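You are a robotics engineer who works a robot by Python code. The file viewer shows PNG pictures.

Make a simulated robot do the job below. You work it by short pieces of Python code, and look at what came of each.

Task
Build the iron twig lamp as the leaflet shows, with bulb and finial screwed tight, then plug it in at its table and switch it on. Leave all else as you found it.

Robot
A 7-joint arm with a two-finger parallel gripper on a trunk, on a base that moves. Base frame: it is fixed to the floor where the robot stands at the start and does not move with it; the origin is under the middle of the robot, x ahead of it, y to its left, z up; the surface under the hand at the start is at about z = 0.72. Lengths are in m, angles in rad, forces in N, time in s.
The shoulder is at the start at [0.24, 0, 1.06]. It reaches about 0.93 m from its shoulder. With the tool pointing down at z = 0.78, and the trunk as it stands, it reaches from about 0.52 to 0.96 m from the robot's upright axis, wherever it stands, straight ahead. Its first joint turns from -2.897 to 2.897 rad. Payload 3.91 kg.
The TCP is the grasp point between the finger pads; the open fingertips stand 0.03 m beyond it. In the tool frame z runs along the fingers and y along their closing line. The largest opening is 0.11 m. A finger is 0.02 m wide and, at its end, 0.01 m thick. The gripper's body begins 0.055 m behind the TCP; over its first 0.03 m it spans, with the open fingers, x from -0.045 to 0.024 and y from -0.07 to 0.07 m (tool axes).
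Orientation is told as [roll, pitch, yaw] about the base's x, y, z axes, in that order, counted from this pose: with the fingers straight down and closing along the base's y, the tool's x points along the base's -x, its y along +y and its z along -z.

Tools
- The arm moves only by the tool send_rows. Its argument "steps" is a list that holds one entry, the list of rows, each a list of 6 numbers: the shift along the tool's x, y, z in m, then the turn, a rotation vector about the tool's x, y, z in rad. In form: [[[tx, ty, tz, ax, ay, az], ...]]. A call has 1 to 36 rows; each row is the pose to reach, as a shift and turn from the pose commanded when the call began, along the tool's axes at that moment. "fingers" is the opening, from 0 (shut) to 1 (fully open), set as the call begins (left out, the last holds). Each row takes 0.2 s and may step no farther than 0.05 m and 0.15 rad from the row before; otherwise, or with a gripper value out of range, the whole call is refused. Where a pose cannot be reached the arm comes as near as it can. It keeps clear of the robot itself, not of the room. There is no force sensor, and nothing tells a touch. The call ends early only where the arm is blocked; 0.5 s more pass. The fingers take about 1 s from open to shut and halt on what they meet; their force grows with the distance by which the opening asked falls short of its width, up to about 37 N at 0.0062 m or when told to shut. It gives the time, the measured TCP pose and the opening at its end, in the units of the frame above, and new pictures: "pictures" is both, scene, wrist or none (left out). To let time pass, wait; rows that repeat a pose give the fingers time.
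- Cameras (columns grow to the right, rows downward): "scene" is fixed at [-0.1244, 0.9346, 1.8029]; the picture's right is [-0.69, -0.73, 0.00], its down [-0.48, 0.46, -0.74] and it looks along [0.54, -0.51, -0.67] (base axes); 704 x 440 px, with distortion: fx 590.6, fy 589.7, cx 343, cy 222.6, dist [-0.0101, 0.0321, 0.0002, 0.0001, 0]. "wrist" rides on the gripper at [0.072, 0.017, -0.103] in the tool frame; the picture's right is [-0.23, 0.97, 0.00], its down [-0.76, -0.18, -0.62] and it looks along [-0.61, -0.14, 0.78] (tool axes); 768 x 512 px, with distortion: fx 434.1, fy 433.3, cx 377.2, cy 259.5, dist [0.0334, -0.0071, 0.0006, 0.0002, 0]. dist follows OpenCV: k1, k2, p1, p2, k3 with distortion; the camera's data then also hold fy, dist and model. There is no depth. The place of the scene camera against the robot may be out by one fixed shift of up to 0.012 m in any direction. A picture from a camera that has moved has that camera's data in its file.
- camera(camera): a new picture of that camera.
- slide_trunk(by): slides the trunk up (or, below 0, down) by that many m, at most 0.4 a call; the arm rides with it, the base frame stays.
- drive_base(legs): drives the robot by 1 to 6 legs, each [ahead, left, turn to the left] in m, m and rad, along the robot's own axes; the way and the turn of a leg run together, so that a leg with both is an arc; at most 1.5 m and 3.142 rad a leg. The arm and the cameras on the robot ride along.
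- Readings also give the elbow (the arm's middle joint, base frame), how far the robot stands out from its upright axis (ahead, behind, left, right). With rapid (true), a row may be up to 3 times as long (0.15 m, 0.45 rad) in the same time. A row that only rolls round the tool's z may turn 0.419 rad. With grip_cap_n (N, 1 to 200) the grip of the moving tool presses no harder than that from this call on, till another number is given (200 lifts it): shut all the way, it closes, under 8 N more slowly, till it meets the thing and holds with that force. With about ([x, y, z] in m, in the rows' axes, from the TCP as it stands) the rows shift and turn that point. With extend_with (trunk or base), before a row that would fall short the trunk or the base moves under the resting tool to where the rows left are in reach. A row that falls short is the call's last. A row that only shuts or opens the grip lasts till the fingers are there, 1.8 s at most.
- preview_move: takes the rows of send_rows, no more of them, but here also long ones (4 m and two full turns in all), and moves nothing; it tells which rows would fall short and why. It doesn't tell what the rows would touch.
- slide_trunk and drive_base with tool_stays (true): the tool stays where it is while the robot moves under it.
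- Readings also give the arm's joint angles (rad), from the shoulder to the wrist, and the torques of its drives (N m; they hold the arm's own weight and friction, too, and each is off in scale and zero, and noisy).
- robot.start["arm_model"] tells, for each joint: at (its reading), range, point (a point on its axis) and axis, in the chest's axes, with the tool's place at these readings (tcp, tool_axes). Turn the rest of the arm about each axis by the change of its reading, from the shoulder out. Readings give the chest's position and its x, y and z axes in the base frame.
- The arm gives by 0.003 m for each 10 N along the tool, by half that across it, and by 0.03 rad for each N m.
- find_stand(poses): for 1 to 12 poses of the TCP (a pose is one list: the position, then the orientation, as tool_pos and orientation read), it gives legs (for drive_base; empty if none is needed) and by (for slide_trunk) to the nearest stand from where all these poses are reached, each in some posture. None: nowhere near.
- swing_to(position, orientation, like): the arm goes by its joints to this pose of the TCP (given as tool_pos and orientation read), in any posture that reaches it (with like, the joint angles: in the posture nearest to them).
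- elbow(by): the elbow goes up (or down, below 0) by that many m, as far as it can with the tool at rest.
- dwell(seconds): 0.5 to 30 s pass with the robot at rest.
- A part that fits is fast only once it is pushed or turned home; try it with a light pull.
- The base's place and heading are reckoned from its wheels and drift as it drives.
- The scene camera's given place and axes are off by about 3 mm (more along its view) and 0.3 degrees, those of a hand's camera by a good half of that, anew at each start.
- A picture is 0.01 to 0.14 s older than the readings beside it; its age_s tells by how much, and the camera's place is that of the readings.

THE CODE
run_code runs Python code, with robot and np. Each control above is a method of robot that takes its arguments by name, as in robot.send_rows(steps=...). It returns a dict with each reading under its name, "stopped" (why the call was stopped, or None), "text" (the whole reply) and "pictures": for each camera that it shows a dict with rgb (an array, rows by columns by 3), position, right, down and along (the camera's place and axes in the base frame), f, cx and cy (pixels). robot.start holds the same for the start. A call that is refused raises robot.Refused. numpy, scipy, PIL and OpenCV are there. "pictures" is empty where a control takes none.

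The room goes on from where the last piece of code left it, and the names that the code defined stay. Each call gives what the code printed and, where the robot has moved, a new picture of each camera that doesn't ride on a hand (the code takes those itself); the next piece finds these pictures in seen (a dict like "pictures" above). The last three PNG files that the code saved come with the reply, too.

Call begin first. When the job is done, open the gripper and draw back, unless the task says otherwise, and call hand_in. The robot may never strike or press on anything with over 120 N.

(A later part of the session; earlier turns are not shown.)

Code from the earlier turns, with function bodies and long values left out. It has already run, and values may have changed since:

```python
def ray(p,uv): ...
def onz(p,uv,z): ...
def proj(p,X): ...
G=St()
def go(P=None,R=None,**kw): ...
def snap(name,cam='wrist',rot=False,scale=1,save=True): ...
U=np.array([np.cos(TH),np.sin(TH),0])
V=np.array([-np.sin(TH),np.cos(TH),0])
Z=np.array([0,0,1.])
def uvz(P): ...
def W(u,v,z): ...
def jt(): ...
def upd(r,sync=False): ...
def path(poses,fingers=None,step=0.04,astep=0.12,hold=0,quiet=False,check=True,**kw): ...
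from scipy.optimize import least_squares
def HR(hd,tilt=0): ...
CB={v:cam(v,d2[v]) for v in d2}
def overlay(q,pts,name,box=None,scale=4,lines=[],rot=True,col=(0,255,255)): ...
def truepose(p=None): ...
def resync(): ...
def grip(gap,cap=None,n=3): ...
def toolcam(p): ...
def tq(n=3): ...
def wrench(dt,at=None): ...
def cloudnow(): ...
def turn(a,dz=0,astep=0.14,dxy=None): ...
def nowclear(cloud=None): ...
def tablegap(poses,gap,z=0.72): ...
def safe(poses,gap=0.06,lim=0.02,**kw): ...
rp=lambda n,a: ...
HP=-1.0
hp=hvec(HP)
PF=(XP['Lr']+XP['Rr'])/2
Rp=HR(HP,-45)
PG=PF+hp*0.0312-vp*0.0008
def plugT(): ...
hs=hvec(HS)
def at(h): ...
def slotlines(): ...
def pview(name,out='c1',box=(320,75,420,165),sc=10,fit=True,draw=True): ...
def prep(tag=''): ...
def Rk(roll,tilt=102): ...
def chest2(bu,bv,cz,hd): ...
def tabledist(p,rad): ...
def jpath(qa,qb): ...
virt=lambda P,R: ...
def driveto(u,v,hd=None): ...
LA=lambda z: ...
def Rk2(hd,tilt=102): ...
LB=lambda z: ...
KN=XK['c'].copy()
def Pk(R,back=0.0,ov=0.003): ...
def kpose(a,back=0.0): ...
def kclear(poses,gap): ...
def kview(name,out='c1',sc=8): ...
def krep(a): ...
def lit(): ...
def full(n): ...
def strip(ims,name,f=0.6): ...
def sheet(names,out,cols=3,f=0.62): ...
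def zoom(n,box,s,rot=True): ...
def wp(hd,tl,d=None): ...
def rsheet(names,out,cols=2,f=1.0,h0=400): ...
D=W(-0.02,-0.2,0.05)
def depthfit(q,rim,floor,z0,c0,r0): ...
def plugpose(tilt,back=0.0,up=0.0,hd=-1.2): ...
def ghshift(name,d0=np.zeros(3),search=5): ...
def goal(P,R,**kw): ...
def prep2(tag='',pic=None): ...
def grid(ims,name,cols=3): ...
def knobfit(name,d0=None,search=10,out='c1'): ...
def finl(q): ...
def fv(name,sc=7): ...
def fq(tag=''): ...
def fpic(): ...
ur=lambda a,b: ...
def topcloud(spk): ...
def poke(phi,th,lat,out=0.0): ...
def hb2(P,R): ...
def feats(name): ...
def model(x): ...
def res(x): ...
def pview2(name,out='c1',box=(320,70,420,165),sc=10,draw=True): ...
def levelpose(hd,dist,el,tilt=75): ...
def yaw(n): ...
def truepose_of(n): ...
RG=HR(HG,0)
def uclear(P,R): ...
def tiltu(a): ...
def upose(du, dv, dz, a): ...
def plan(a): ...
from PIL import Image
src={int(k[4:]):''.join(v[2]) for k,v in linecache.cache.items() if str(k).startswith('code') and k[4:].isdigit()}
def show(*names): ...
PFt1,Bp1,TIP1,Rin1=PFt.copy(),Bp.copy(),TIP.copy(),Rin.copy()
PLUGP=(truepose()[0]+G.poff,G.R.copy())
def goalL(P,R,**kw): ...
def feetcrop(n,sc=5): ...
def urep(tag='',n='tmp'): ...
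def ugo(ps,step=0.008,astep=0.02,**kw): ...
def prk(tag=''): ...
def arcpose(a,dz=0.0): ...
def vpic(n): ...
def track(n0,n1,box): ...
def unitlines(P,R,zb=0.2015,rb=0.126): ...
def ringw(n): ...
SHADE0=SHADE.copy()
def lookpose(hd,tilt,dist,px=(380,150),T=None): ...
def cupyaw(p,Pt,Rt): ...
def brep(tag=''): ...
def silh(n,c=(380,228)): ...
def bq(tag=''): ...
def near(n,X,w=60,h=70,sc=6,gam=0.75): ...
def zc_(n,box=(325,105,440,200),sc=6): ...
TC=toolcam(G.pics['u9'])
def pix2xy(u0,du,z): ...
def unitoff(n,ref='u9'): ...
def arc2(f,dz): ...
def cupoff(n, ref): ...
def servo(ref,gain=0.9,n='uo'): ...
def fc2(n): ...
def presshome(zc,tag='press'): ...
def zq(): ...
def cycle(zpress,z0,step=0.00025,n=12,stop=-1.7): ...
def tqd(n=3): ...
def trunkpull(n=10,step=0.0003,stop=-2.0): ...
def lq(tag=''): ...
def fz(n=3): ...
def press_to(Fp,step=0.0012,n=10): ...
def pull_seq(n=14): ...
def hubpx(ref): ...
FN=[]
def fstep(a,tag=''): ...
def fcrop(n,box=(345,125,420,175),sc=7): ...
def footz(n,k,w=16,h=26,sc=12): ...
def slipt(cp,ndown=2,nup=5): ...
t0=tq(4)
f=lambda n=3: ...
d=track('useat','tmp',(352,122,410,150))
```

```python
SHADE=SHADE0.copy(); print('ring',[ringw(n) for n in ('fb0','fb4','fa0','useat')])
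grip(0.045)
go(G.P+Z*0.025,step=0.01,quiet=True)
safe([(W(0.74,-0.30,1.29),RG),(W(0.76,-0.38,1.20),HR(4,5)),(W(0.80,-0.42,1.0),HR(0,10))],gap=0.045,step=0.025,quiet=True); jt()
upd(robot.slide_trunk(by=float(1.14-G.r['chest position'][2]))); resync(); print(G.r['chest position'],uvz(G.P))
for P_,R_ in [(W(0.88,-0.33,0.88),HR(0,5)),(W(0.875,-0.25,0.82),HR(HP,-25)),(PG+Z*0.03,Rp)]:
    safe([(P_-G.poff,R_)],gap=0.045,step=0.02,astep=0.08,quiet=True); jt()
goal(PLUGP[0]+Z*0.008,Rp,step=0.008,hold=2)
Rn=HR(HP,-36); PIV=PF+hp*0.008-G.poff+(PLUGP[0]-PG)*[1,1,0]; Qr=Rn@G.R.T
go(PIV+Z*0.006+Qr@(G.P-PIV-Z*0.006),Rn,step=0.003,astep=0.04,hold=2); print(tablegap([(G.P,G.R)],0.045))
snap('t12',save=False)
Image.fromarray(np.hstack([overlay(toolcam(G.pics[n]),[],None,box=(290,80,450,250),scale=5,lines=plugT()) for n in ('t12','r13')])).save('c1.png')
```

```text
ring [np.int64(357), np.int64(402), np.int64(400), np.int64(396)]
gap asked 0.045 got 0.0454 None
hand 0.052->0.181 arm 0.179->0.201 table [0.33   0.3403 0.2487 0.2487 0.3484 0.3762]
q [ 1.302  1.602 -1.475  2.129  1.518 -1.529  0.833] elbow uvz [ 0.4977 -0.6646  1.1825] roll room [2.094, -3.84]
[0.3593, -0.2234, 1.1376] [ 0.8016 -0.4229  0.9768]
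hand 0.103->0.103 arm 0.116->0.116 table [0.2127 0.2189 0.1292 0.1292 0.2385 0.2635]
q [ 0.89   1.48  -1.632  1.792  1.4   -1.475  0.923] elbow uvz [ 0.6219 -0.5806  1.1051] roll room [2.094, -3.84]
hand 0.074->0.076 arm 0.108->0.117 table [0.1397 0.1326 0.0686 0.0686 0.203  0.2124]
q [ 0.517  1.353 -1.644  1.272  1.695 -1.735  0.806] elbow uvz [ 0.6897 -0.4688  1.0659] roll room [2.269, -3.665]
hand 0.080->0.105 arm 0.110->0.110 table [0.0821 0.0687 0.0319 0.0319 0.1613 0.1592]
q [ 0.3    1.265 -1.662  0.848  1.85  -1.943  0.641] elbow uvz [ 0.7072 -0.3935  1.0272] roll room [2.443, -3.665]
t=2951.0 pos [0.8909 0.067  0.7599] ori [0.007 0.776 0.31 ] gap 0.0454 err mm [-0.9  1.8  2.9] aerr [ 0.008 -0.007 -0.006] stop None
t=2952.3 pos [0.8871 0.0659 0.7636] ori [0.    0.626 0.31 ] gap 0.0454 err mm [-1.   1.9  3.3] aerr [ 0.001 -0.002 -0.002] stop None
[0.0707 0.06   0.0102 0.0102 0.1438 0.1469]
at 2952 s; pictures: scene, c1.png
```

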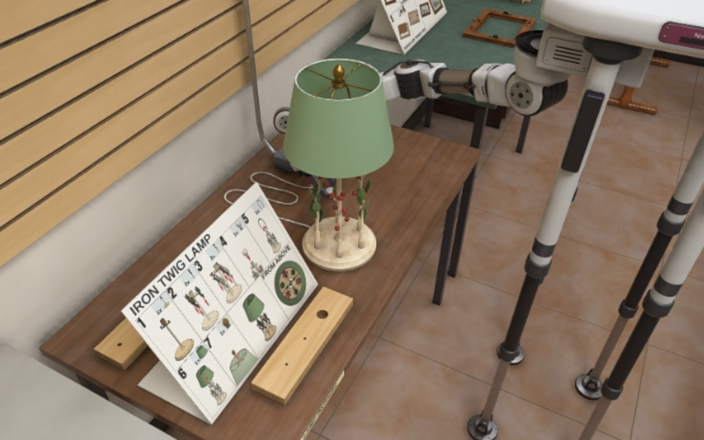

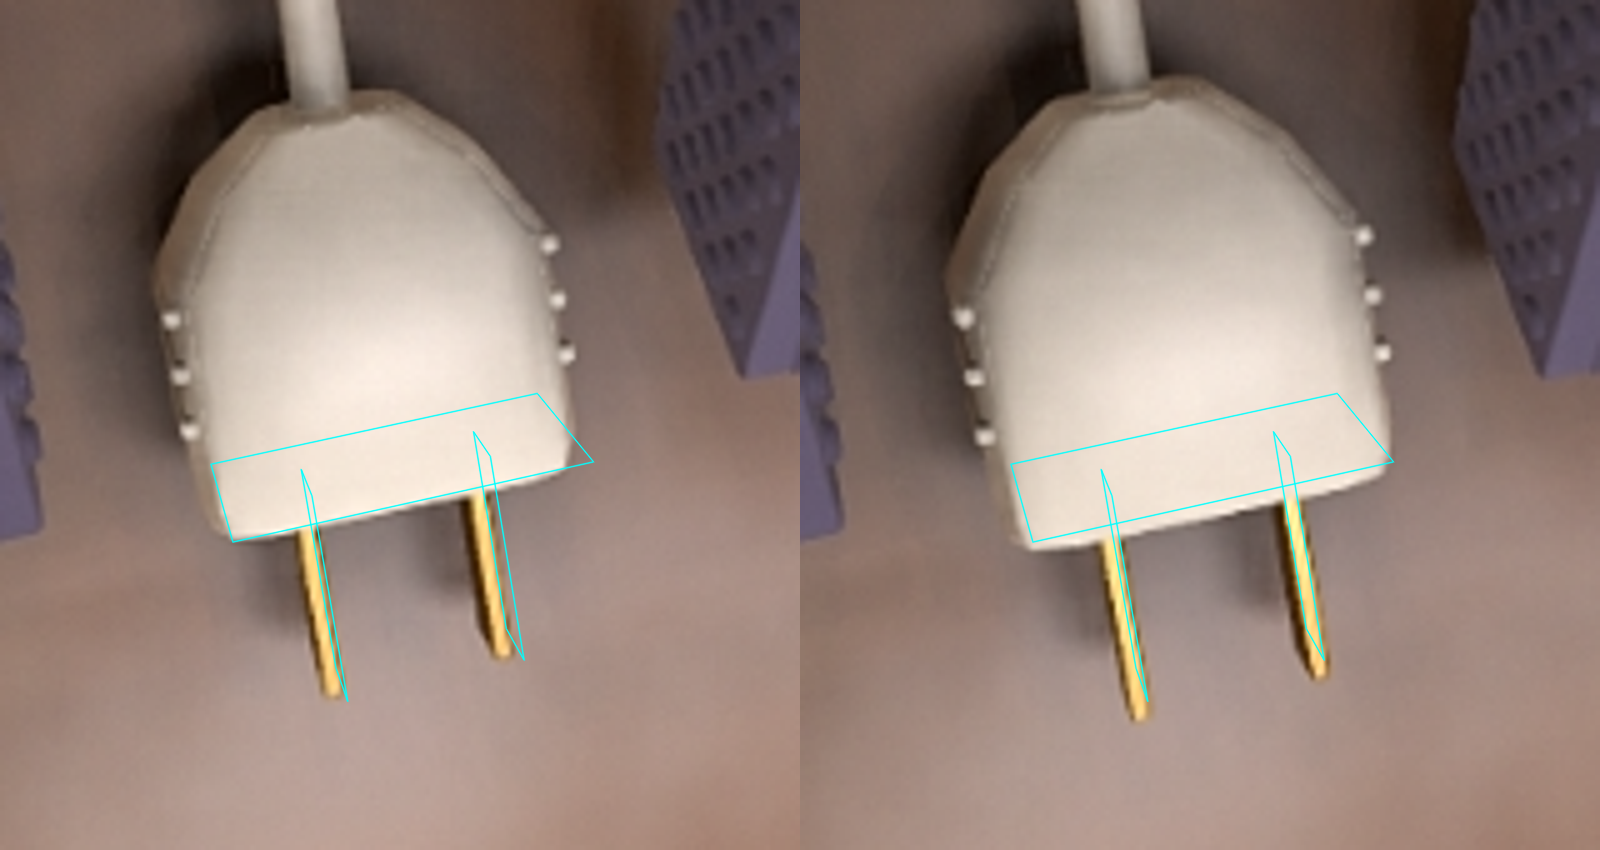

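```python
cp_=lambda a,box=(290,80,450,250),sc=5:np.array([box[2]-1-((a[0]+.5)/sc-.5),box[3]-1-((a[1]+.5)/sc-.5)])
A_=[cp_(a) for a in ((164,317),(174,377),(184,437),(564,236),(573,295),(582,352))]
B_=[cp_(a) for a in ((172,319),(181,376),(190,431),(549,244),(557,299),(566,353))]
def ribs3d(A_):
    X=[]
    for i,u in enumerate(A_):
        o,d=ray(TC,u); X.append((o,d))
    def r(x):
        P=[o+d*t for (o,d),t in zip(X,x)]
        return np.r_[[np.linalg.norm(P[i]-P[i+3])-0.0255 for i in range(3)],[(P[i]-P[i+3])[2]*0.5 for i in range(3)],[(P[i]-P[i+1])[1]*0.1 for i in (0,1,3,4)]]
    s=least_squares(r,np.ones(6)*0.135); return np.array([o+d*t for (o,d),t in zip(X,s.x)])
RIB=ribs3d(A_); print(RIB.round(4))
s_=least_squares(lambda t:(proj(TC,RIB+t)-np.array(B_)).ravel(),np.zeros(3),x_scale=1e-3); print(s_.x.round(4),s_.fun.round(1),uvz(G.R@s_.x).round(4))
tgt=G.P+G.R@s_.x; print(tablegap([(tgt,G.R)],0.045))
G.t0=tq(2); go(G.P+G.R@s_.x*0.85,step=0.002,hold=2); print(wrench(tq(2)-G.t0))
snap('t13',save=False)
Image.fromarray(np.hstack([overlay(toolcam(G.pics[n]),[],None,box=(290,80,450,250),scale=5,lines=plugT()) for n in ('t13','r13')])).save('c1.png')
```

```text
[[ 0.0055  0.0148  0.0134]
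 [ 0.0083  0.0148  0.016 ]
 [ 0.0112  0.0149  0.0184]
 [ 0.0056 -0.0107  0.0134]
 [ 0.0084 -0.0107  0.016 ]
 [ 0.0112 -0.0106  0.0184]]
[-0.0039 -0.0007  0.0075] [ 0.  -0.1 -0.   0.  -0.1 -0.3  0.1  0.2 -0.   0.1  0.1  0.1] [-0.0012 -0.0006 -0.0084]
[0.0623 0.0516 0.0018 0.0018 0.1355 0.1386]
t=2954.3 pos [0.8867 0.0647 0.7552] ori [0.005 0.618 0.312] gap 0.0454 err mm [-0.6  1.5  2. ] aerr [ 0.007 -0.009 -0.002] stop None
[ 1.3   0.59 -0.49 -0.07  0.27  0.12]
at 2955 s; pictures: scene, c1.png
```

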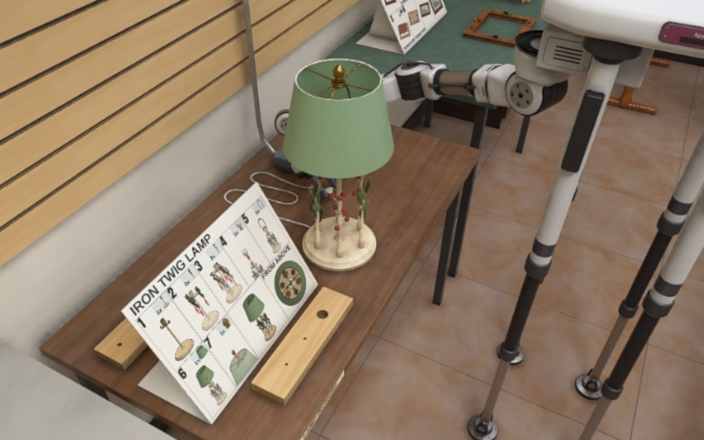

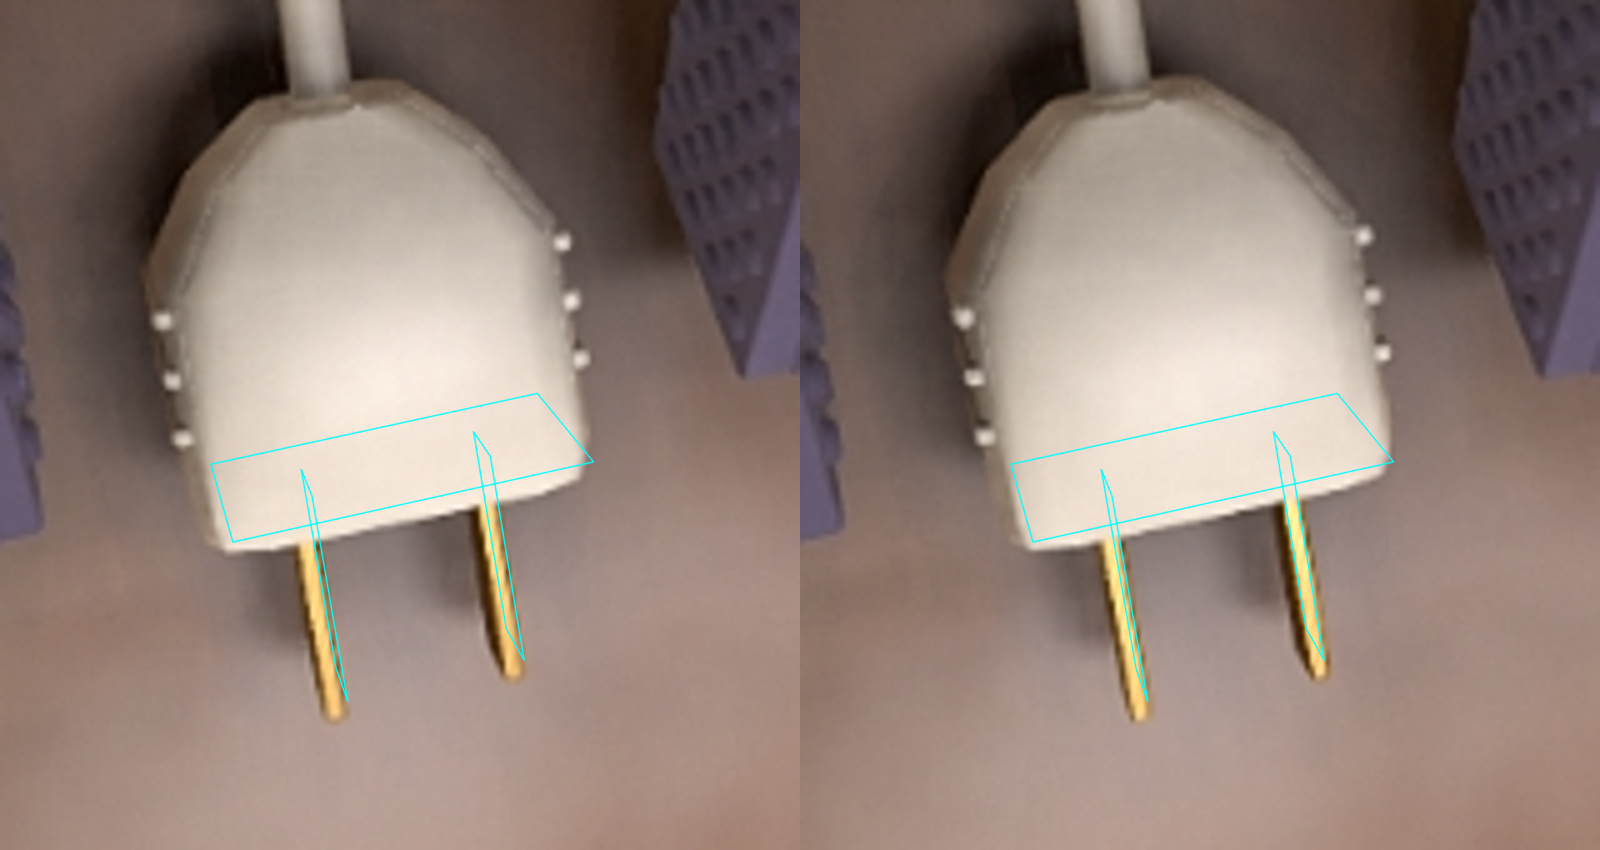

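```python
PFt,Bp,TIP,Rin=PFt1.copy(),Bp1.copy(),TIP1.copy(),Rin1.copy()
G.t0=tq(2); grip(0.0,cap=200,n=6); print(wrench(tq(2)-G.t0))
go(G.P+Z*0.03,step=0.005,hold=1,quiet=True); snap('t14',save=False)
for P_,R_ in [(W(0.875,-0.25,0.82),HR(HP,-25)),(W(0.90,-0.285,0.845),HR(HP,10)),(at(0.03)-hs*0.04,Rin),(at(0.016),Rin)]:
    safe([(P_-G.poff,R_)],gap=0.026,step=0.012,astep=0.07,quiet=True)
go(hold=2); jt(); e,I=pview2('t15',out=None,box=(300,40,440,180),sc=5)
Image.fromarray(np.hstack([I,overlay(toolcam(G.pics['t15']),[],None,box=(300,40,440,180),scale=5,lines=plugT()),overlay(toolcam(G.pics['r15']),[],None,box=(300,40,440,180),scale=5,lines=plugT())])).save('c1.png')
```

```text
gap asked 0.0 got 0.0257 None
[ 0.27  0.35 -0.38 -0.06  0.06  0.04]
hand 0.076->0.076 arm 0.117->0.117 table [0.1029 0.0929 0.0401 0.0401 0.1743 0.1786]
hand 0.072->0.082 arm 0.072->0.072 table [0.1437 0.1376 0.0704 0.0704 0.1934 0.2151]
hand 0.062->0.065 arm 0.063->0.072 table [0.1436 0.1799 0.0929 0.0929 0.1074 0.1479]
hand 0.068->0.082 arm 0.082->0.093 table [0.1296 0.1659 0.0814 0.0814 0.0934 0.1339]
t=2967.4 pos [1.037  0.0333 0.8336] ori [ 0.007 -0.82   0.299] gap 0.0257 err mm [-1.   1.   4.3] aerr [ 0.006 -0.004 -0.004] stop None
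q [ 0.881  1.347 -1.833  1.794  0.483 -1.019  1.318] elbow uvz [ 0.6159 -0.5734  1.0523] roll room [2.618, -5.236]
score 61.2 shift [1.94 0.14 0.  ] tip [ 3.04 -0.11 19.92] lean [-7.2 -4.8] yaw 4.1
at 2967 s; pictures: scene
```

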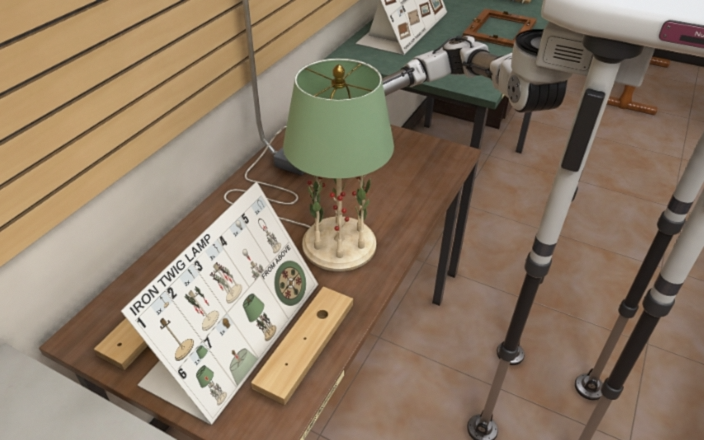

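```python
Image.fromarray(np.hstack([overlay(toolcam(G.pics[n]),[],None,box=(310,50,430,170),scale=6,lines=plugT()) for n in ('t15','r15')])).save('c2.png')
```

```text
at 2967 s; pictures: c2.png
```

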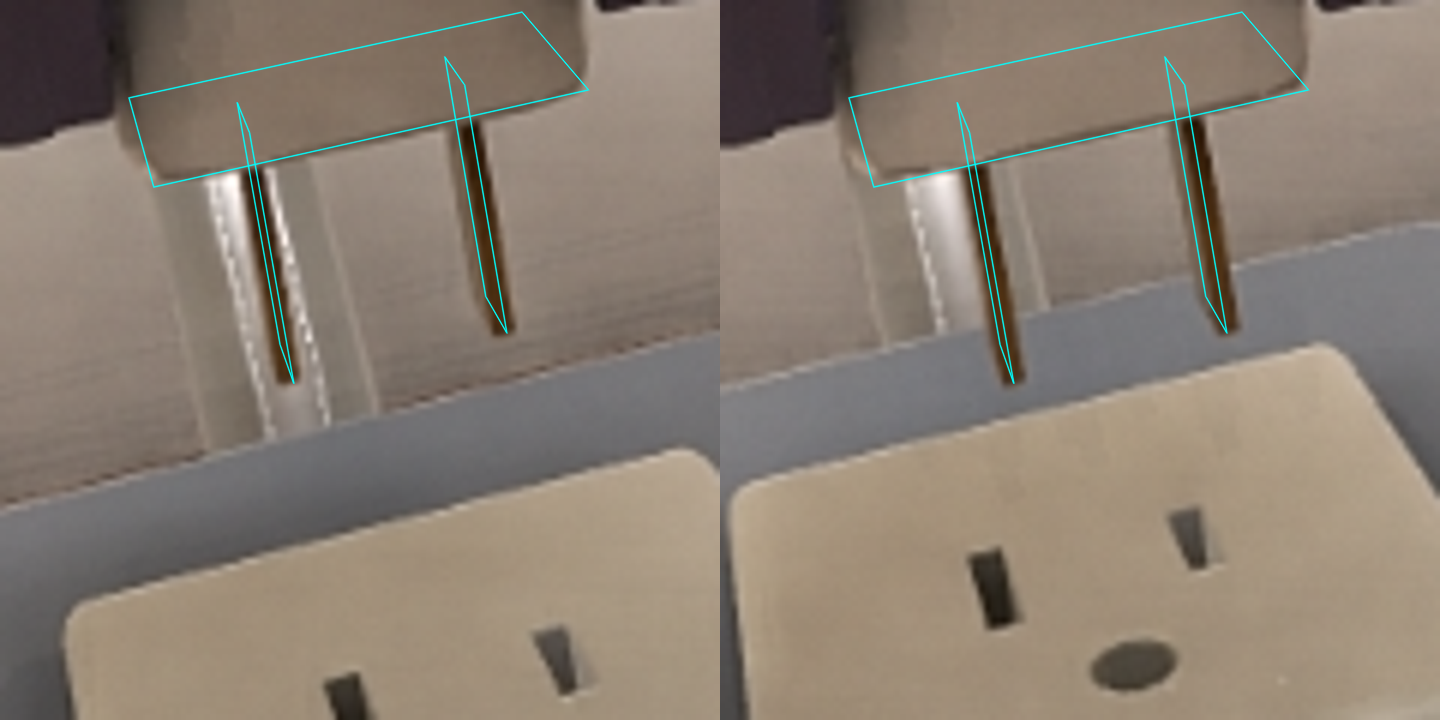

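```python
G.poff=G.poff+W(0.0015,0.0001,0)
go(G.P-0.8*np.r_[e[:2],0]-Z*0.011,step=0.004,hold=2,quiet=True); e,I=pview2('t16',out=None)
AIM=W(-0.0005,-0.0001,0)
for i,dz in enumerate((0.003,0.0015,0.0005,0.0,0.0,0.0,0.0)):
    if e[2]-dz<0.002: dz=0
    go(G.P-0.7*np.r_[(e-AIM)[:2],0]-Z*dz,quiet=True,hold=2); e,I=pview2('t17',out=None)
    if i>=2 and abs((e-AIM)@V)<0.00025 and abs((e-AIM)@U)<0.0005: break
G.t0=tq(3); ims=[]
for i in range(8):
    go(G.P-Z*0.001,quiet=True,hold=1); F=prep2('down')
    if F[2]>3.5: break
e,I=pview2('t18',draw=False)
```

```text
score 44.3 shift [0.91 0.02 0.  ] tip [1.86 0.06 7.73] lean [-7.4 -4.7] yaw 2.7
score 42.6 shift [ 2.18 -0.49  0.  ] tip [ 0.45 -0.21  4.04] lean [-6.4 -3.7] yaw 4.8
score 35.4 shift [-0.26  0.53  0.  ] tip [-1.83  0.11  4.14] lean [-7.6 -3.9] yaw 4.8
score 42.4 shift [1.02 0.22 0.  ] tip [-0.85 -0.05  2.54] lean [-7.9 -3.5] yaw 4.3
down cmd h -1.0 tip [-1.  -0.6  2. ] F [ 0.   -0.2  -0.07  0.03 -0.06  0.04] gap 0.0257
down cmd h -2.0 tip [-0.6 -0.5  0.8] F [-0.01  0.07 -0.34 -0.   -0.05  0.01] gap 0.0257
down cmd h -3.0 tip [-1.6  0.3 -0.1] F [-0.01 -0.03 -0.13  0.   -0.05 -0.  ] gap 0.0257
down cmd h -4.0 tip [-0.7 -0.5 -1.1] F [ 0.06 -0.13 -0.07  0.02 -0.    0.03] gap 0.0256
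down cmd h -5.0 tip [-0.6 -0.3 -2.8] F [ 0.41 -0.06 -0.19  0.02  0.02  0.02] gap 0.0256
down cmd h -6.0 tip [-1.3  0.3 -3.3] F [ 0.58 -0.08 -0.6   0.03 -0.03 -0.  ] gap 0.0256
down cmd h -7.0 tip [-1.1  0.1 -4.6] F [ 0.84  0.22 -0.34 -0.02  0.07 -0.03] gap 0.0256
down cmd h -8.0 tip [ 0.  -1.  -5.3] F [ 0.57 -0.12  0.31 -0.    0.2   0.04] gap 0.0256
score 33.4 shift [-0.84  0.98  0.  ] tip [-0.82 -0.04 -5.34] lean [-8.1 -4.1] yaw 5.3
at 2981 s; pictures: scene, c1.png
```

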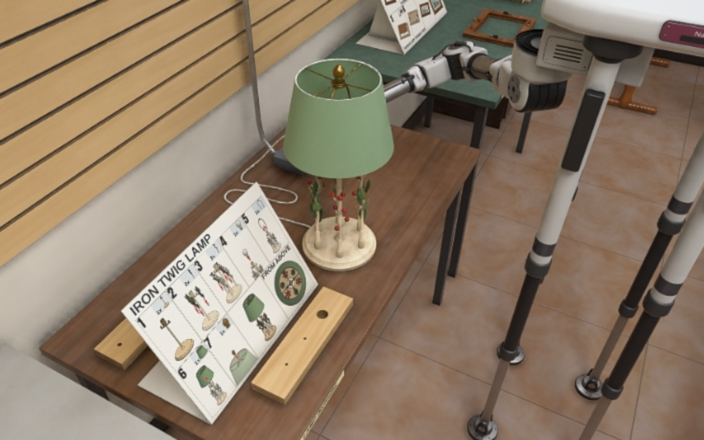

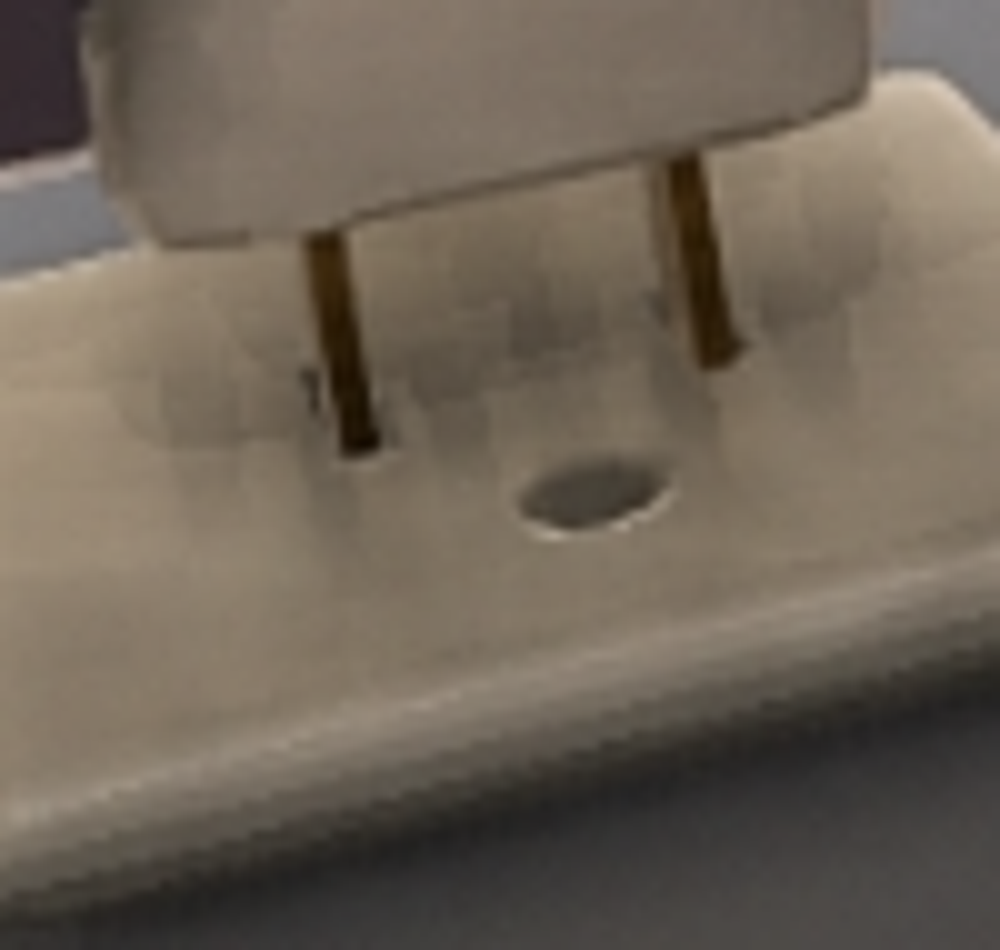

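```python
ims=[]
for i in range(18):
    go(G.P-Z*0.0015,step=0.001,quiet=True,hold=1); F=prep2('push')
    if F[2]>28: break
a=ims[-1]; ims=[a]; zpush=G.P[2]
for i in range(16):
    go(G.P+Z*(0.002 if F[2]>8 else 0.0007),step=0.001,quiet=True,hold=1); F=prep2('ease')
    if F[2]<-3: break
zhold=G.P[2]; ims=[a,ims[-1]]
go(np.r_[G.P[:2],zhold-0.007],step=0.002,quiet=True,hold=1); prep2('push')
go(np.r_[G.P[:2],zhold-0.002],step=0.003,quiet=True,hold=1); prep2('ease')
grid(ims,'c1',2)
```

```text
push cmd h -9.5 tip [-1.8 -0.7 -7. ] F [ 0.8   0.07 -0.38 -0.01  0.04 -0.  ] gap 0.0256
push cmd h -11.0 tip [-0.7  0.1 -7.6] F [ 0.54 -0.24 -0.08  0.04  0.06  0.05] gap 0.0256
push cmd h -12.5 tip [-1.2 -0.5 -7.5] F [ 0.63 -0.1  -0.44  0.02  0.03  0.02] gap 0.0256
push cmd h -14.0 tip [-1.2 -0.7 -9.7] F [ 1.06 -0.01 -0.42 -0.    0.07  0.  ] gap 0.0256
push cmd h -15.5 tip [  0.7   0.6 -12. ] F [ 0.76 -0.26 -0.37  0.03  0.07  0.06] gap 0.0256
push cmd h -17.0 tip [ -0.8  -0.4 -12.8] F [ 1.12 -0.15 -0.27  0.01  0.1   0.03] gap 0.0256
push cmd h -18.5 tip [ -0.8  -0.2 -15.1] F [ 1.73 -0.23  1.22  0.02  0.26  0.04] gap 0.0256
push cmd h -20.0 tip [ -0.1  -0.2 -15.7] F [ 4.63  0.18  7.18 -0.12  0.79 -0.09] gap 0.0256
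push cmd h -21.5 tip [ -0.1  -0.2 -15.7] F [ 7.67  0.08  9.26 -0.12  1.42 -0.02] gap 0.0256
push cmd h -23.0 tip [  0.1  -0.5 -14.4] F [ 7.6   0.2  14.07 -0.09  1.64 -0.05] gap 0.0256
push cmd h -24.5 tip [  0.2  -1.1 -15.1] F [ 7.14 -0.07 16.67 -0.04  1.73 -0.04] gap 0.0256
push cmd h -26.0 tip [  0.2  -0.6 -15.1] F [ 6.96  0.01 21.36 -0.05  2.02 -0.03] gap 0.0256
push cmd h -27.5 tip [  0.8  -0.2 -15.3] F [ 7.26  0.16 23.48 -0.08  2.22 -0.08] gap 0.0256
push cmd h -29.0 tip [  0.8  -0.5 -15.2] F [ 3.07  0.61 28.65 -0.02  2.18 -0.04] gap 0.0256
ease cmd h -27.0 tip [  0.8  -0.5 -15.2] F [ 3.35  1.13 23.14 -0.11  1.8  -0.06] gap 0.0256
ease cmd h -25.0 tip [  0.8  -0.6 -15.2] F [ 5.21 -0.23 17.9  -0.03  1.51  0.03] gap 0.0256
ease cmd h -23.0 tip [  0.9  -0.2 -15.1] F [ 2.52  0.75 10.49 -0.06  0.63 -0.02] gap 0.0256
ease cmd h -21.0 tip [  0.2   0.3 -14.9] F [ 2.96  0.43  6.07 -0.01  0.39  0.06] gap 0.0256
ease cmd h -20.3 tip [  0.2   0.3 -14.9] F [ 3.68  0.8   5.9  -0.08  0.49  0.01] gap 0.0256
ease cmd h -19.6 tip [  0.2   0.3 -14.9] F [ 5.69 -0.39  3.11 -0.    0.43  0.11] gap 0.0256
ease cmd h -18.9 tip [  0.8  -1.1 -15.1] F [ 3.22  0.93  1.05 -0.06  0.04  0.  ] gap 0.0256
ease cmd h -18.2 tip [  0.8  -1.1 -15.1] F [ 3.39  1.    0.9  -0.1  -0.02 -0.02] gap 0.0256
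ease cmd h -17.5 tip [  0.6  -1.2 -15.2] F [ 5.64 -0.14 -1.49 -0.06  0.1   0.09] gap 0.0256
ease cmd h -16.8 tip [  0.1  -1.  -14.8] F [ 6.36  0.   -3.97 -0.11  0.07  0.04] gap 0.0256
push cmd h -23.8 tip [  0.4  -0.7 -15.6] F [ 7.29  0.04 14.32 -0.12  1.58 -0.02] gap 0.0256
ease cmd h -18.8 tip [  0.4  -0.5 -15.4] F [ 5.57 -0.28  1.57 -0.03  0.46  0.08] gap 0.0256
at 3014 s; pictures: scene, c1.png
```

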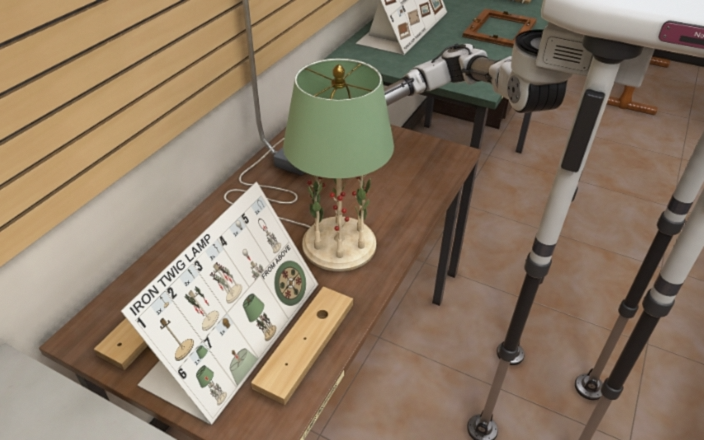

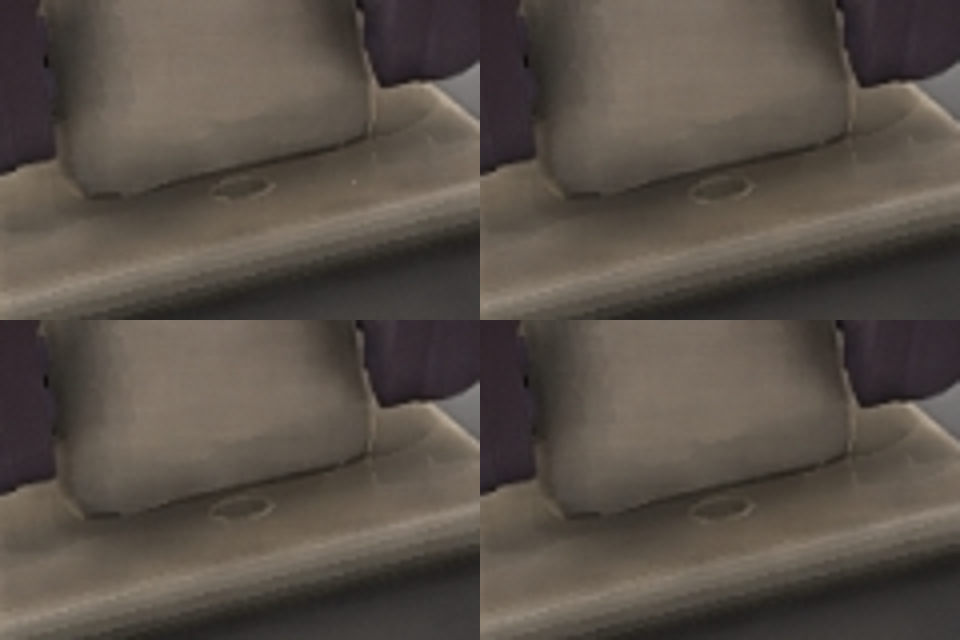

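```python
go(G.P+U*0.0007,quiet=True,hold=1); grip(0.045,n=5); go(G.P+Z*0.003,quiet=True,hold=1)
safe([(G.P-G.R[:,2]*0.04,G.R)],gap=0.045,step=0.01,quiet=True); snap('t19',save=False)
overlay(toolcam(G.pics['t19']),[],'c2',box=(280,20,460,200),scale=4)
for P_,R_ in [(W(0.92,-0.42,0.90),HR(20,40)),(W(0.92,-0.44,1.03),HR(25,65)),(W(0.90,-0.454,1.163),HR(42,90))]:
    safe([(P_,R_)],gap=0.045,step=0.025,astep=0.08,quiet=True); jt()
```

```text
gap asked 0.045 got 0.0449 None
hand 0.073->0.073 arm 0.082->0.082 table [0.1047 0.1409 0.0565 0.0565 0.0684 0.109 ]
hand 0.081->0.228 arm 0.104->0.222 table [0.1306 0.1667 0.0819 0.082  0.095  0.1355]
q [ 1.243  1.773 -1.927  1.979  1.175 -0.534  0.67 ] elbow uvz [ 0.5137 -0.6492  1.1971] roll room [3.142, -4.538]
hand 0.228->0.247 arm 0.233->0.267 table [0.2142 0.2478 0.1603 0.1602 0.1849 0.2247]
q [ 1.485  1.744 -1.744  2.072  1.087 -0.239  0.606] elbow uvz [ 0.432  -0.6759  1.1994] roll room [3.142, -3.142]
hand 0.249->0.283 arm 0.267->0.267 table [0.3189 0.364  0.2986 0.2983 0.2577 0.2986]
q [ 1.573  1.936 -1.765  1.962  0.892  0.511  0.892] elbow uvz [ 0.4041 -0.6668  1.2651] roll room [0.175, -5.585]
at 3024 s; pictures: scene, c2.png
```

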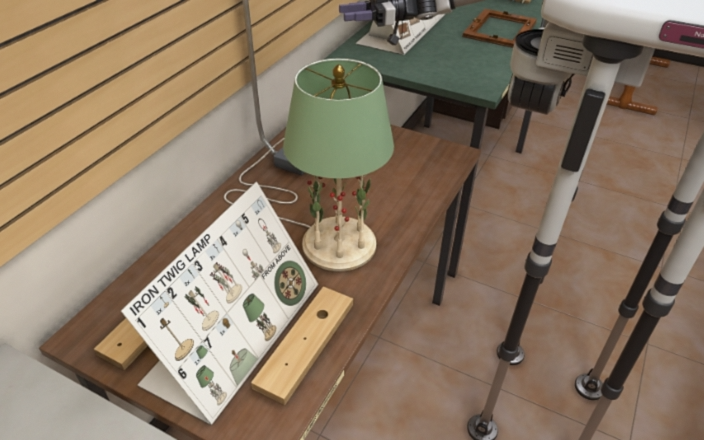

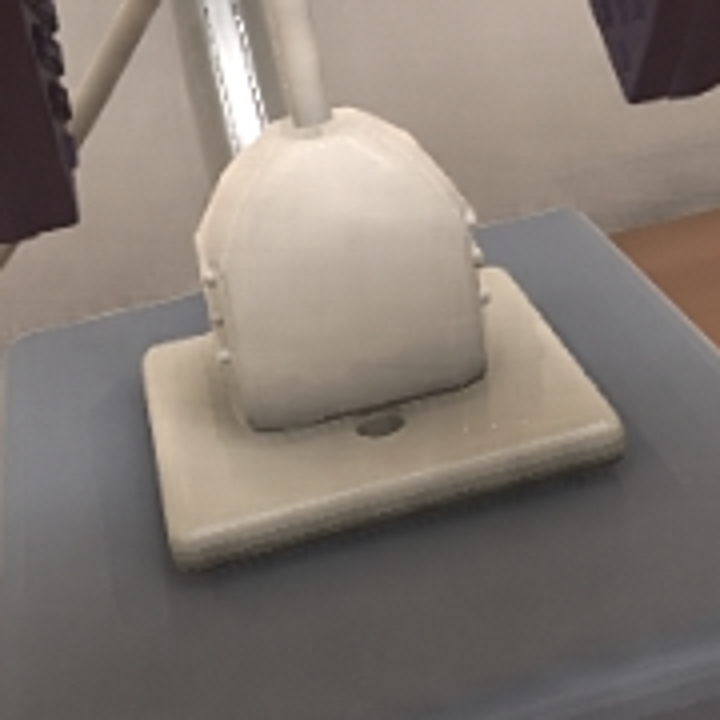

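```python
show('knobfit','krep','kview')
for i in (280,281,282): print('#####',i); print(src[i][:1200])
driveto(0.07,-0.25); driveto(0,0,hd=-42); driveto(0.04,0.05); driveto(0.02,0.352)
print(nowclear(cloudnow()), uvz(G.P))
upd(robot.slide_trunk(by=float(0.96-G.r['chest position'][2]))); resync(); print(G.r['chest position'],uvz(G.P)); jt()
```

```text
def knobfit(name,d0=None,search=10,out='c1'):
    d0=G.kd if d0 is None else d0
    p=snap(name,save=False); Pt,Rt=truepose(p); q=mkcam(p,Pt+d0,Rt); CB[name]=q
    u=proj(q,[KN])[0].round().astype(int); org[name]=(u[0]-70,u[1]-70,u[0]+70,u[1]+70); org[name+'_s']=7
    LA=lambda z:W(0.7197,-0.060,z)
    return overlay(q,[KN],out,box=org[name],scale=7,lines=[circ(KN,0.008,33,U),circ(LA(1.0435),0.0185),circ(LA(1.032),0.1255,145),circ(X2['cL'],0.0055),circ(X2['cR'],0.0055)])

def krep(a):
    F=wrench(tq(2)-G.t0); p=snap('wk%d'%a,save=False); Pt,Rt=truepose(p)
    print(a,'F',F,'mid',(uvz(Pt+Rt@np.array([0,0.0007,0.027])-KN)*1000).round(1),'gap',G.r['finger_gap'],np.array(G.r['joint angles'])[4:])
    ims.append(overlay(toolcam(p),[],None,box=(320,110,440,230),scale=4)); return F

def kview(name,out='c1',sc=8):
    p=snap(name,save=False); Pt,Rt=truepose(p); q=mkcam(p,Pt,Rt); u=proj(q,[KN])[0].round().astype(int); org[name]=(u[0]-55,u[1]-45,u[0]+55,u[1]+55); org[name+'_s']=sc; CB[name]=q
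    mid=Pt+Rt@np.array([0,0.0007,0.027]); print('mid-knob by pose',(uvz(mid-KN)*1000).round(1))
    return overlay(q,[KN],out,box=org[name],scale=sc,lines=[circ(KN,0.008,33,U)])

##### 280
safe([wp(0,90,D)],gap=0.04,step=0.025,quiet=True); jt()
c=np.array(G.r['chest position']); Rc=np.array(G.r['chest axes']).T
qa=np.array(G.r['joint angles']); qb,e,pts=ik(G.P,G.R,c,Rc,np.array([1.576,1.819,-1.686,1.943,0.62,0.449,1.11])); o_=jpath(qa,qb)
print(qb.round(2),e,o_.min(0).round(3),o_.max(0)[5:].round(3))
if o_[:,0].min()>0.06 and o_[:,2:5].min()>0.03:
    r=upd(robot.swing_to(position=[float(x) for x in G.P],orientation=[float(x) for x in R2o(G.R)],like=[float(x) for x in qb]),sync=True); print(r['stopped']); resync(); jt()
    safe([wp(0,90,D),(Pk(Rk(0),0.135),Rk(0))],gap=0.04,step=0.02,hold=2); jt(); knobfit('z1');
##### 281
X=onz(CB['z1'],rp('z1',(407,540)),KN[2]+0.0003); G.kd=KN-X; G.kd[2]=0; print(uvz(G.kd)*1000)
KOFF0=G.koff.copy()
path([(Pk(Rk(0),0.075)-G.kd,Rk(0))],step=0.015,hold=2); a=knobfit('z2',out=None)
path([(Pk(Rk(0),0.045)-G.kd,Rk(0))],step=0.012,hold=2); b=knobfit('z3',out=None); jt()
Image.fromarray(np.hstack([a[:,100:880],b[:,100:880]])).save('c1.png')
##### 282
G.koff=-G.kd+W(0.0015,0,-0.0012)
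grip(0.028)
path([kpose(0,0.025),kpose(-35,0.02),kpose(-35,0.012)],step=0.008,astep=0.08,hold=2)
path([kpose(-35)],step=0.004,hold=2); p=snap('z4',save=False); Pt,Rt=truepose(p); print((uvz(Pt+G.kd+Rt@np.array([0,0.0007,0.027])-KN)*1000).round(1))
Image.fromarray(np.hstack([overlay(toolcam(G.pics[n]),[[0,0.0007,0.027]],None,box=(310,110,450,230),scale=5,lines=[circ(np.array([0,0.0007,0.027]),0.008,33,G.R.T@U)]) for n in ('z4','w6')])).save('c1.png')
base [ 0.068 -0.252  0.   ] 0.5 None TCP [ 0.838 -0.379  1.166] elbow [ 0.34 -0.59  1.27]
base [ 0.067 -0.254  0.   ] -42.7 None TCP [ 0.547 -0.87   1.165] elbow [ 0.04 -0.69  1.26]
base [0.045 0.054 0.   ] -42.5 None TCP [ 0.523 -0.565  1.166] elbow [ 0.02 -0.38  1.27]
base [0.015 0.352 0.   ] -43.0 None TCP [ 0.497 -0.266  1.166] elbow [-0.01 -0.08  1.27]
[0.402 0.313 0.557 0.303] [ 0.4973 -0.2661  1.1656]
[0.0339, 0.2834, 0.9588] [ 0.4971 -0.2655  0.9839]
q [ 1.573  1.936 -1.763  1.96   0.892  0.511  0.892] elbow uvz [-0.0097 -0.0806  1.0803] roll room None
at 3036 s; pictures: scene
```

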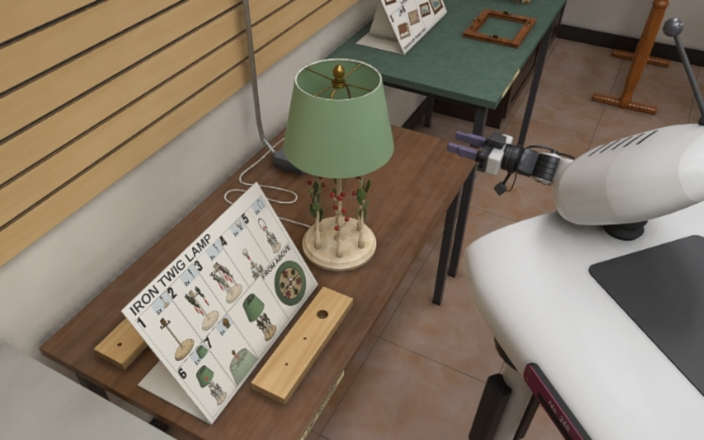

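```python
grip(0.04)
safe([wp(0,90,D),(Pk(Rk(0),0.135)-G.kd,Rk(0))],gap=0.04,step=0.02,hold=2); jt(); knobfit('n0');
```

```text
gap asked 0.04 got 0.0397 None
hand 0.045->0.045 arm 0.215->0.215 table [0.2407 0.2874 0.2555 0.2555 0.1533 0.1865]
t=3040.2 pos [0.5113 0.1182 1.0033] ori [-3.135 -1.366 -2.815] gap 0.0397 err mm [-1.3 -0.8 -0.8] aerr [-0.003  0.004  0.004] stop None
q [ 1.6    1.136 -1.426  2.559  0.876 -0.271  0.511] elbow uvz [-0.0071 -0.0691  0.8134] roll room [3.142, -5.061]
at 3040 s; pictures: scene, c1.png
```

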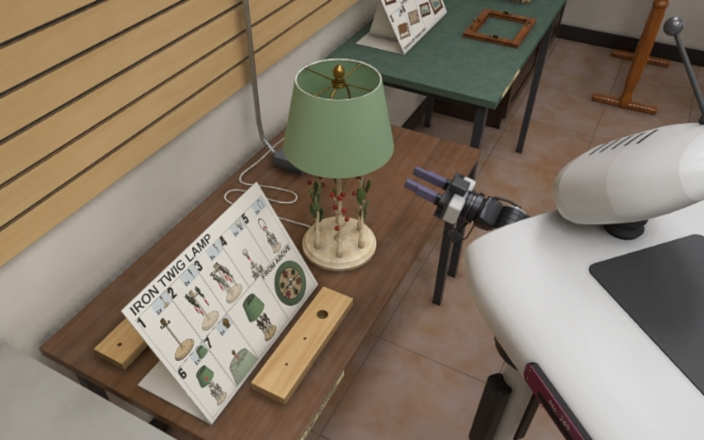

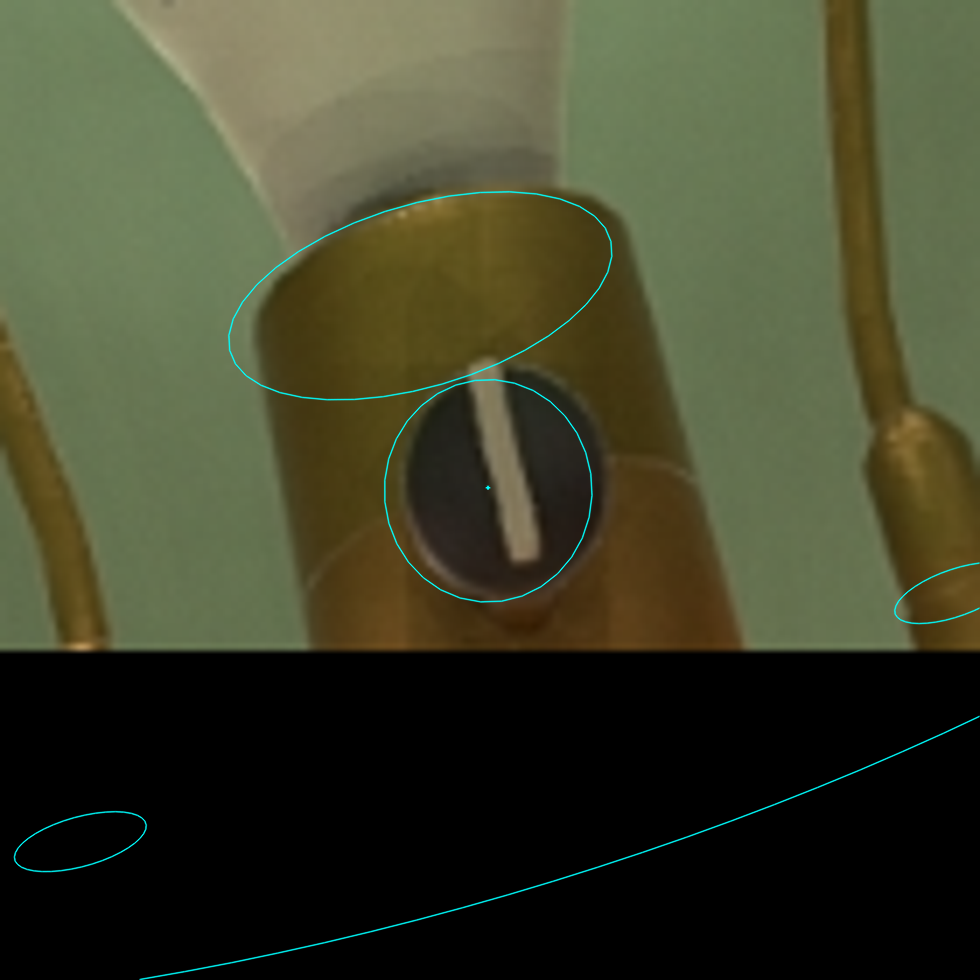

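```python
X=onz(CB['n0'],rp('n0',(507,484)),KN[2]); d=KN-X; d[2]=0; print(uvz(d)*1000); G.kd=G.kd+d
path([(Pk(Rk(0),0.075)-G.kd,Rk(0))],step=0.015,hold=2,quiet=True); a=knobfit('n1',out=None)
path([(Pk(Rk(0),0.045)-G.kd,Rk(0))],step=0.012,hold=2,quiet=True); b=knobfit('n2',out=None); jt()
Image.fromarray(np.hstack([a[:,100:880],b[:,100:880]])).save('c1.png')
for i in (283,284,285): print('#####',i); print(src[i][:1000])
```

```text
[-0.3476  1.5393  0.    ]
q [ 1.227  0.993 -1.312  2.402  0.672 -0.449  0.539] elbow uvz [ 0.1083 -0.1038  0.7711] roll room [3.142, -4.363]
##### 283
G.koff=G.koff-G.R[:,1]*0.0018; path([kpose(-35)],hold=2,quiet=True)
G.t0=tq(3); grip(0.0,cap=22,n=5); ims=[]
krep(-35)
for a in (-15,5,20):
    path([kpose(a)],astep=0.06,hold=1,quiet=True); F=krep(a)
print(lit()); grip(0.026,n=4)
path([kpose(a) for a in (5,-10,-20)],astep=0.08,hold=2,quiet=True); G.t0=tq(2); grip(0.0,cap=22,n=5); krep(-20)
for a in (0,12,18,23):
    path([kpose(a)],astep=0.06,hold=1,quiet=True); F=krep(a); print(G.r['joint torques'][6],lit())
grid(ims,'c1',3); snap('z5',rot=True,scale=1.5);
##### 284
grip(0.028,n=5); path([kpose(10),kpose(0),kpose(0,0.03)],step=0.008,astep=0.07,quiet=True)
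path([(Pk(Rk(0),0.075)-G.kd,Rk(0))],step=0.015,quiet=True); grip(0.11,cap=200,n=5); snap('e0',save=False)
path([(Pk(Rk(0),0.135),Rk(0))],step=0.015,quiet=True)
safe([wp(0,90,D)],gap=0.11,step=0.025,quiet=True)
names=['e0']
for hd,tl,dz in ((28,75,0.05),(30,55,0.06)):
    safe([wp(hd,tl,D+Z*dz)],gap=0.11,hold=1,quiet=True); n='e%d'%len(names); snap(n,save=False); names.append(n); jt()
rsheet(names,'c1',cols=2)
zoom('e0',(270,0,480,230),5).save('c2.png')
##### 285
q=cam('y6'); 
best=[]
qq=mkcam(G.pics['y6'],*((lambda P,R:(P+G.loff,R))(*truepose(G.pics['y6']))))
Lz=LEAF[LEAF[:,2]>0.8]; cL=Lz.mean(0); nL=np.linalg.svd(Lz-cL,full_matrices=False)[2][2]
IC=onplane(qq,ur(133,650),cL,nL); B4=onplane(qq,ur(125,738),cL,nL); print(uvz(IC),uvz(B4),uvz(nL))
for n,p in G.pics.items():
    if p['rgb'].shape[1]!=768: continue
    c_=cam(n); d=IC-np.array(c_['position']); L=np.linalg.norm(d)
    if d@np.array(c_['along'])<0.05: continue
    u=proj(c_,[IC])[0]
    if 15<u[0]<753 and 15<u[1]<300: best.append((round((d@np.array(c_['along'])),3),round(abs(d@nL)/L,2),n))
best.sort(); print(best[:14])
crops([b[2] for b in best[:14] if b[1]>0.6][:4],(IC+B4)/2,62,620,'c1')
at 3043 s; pictures: scene, c1.png
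```

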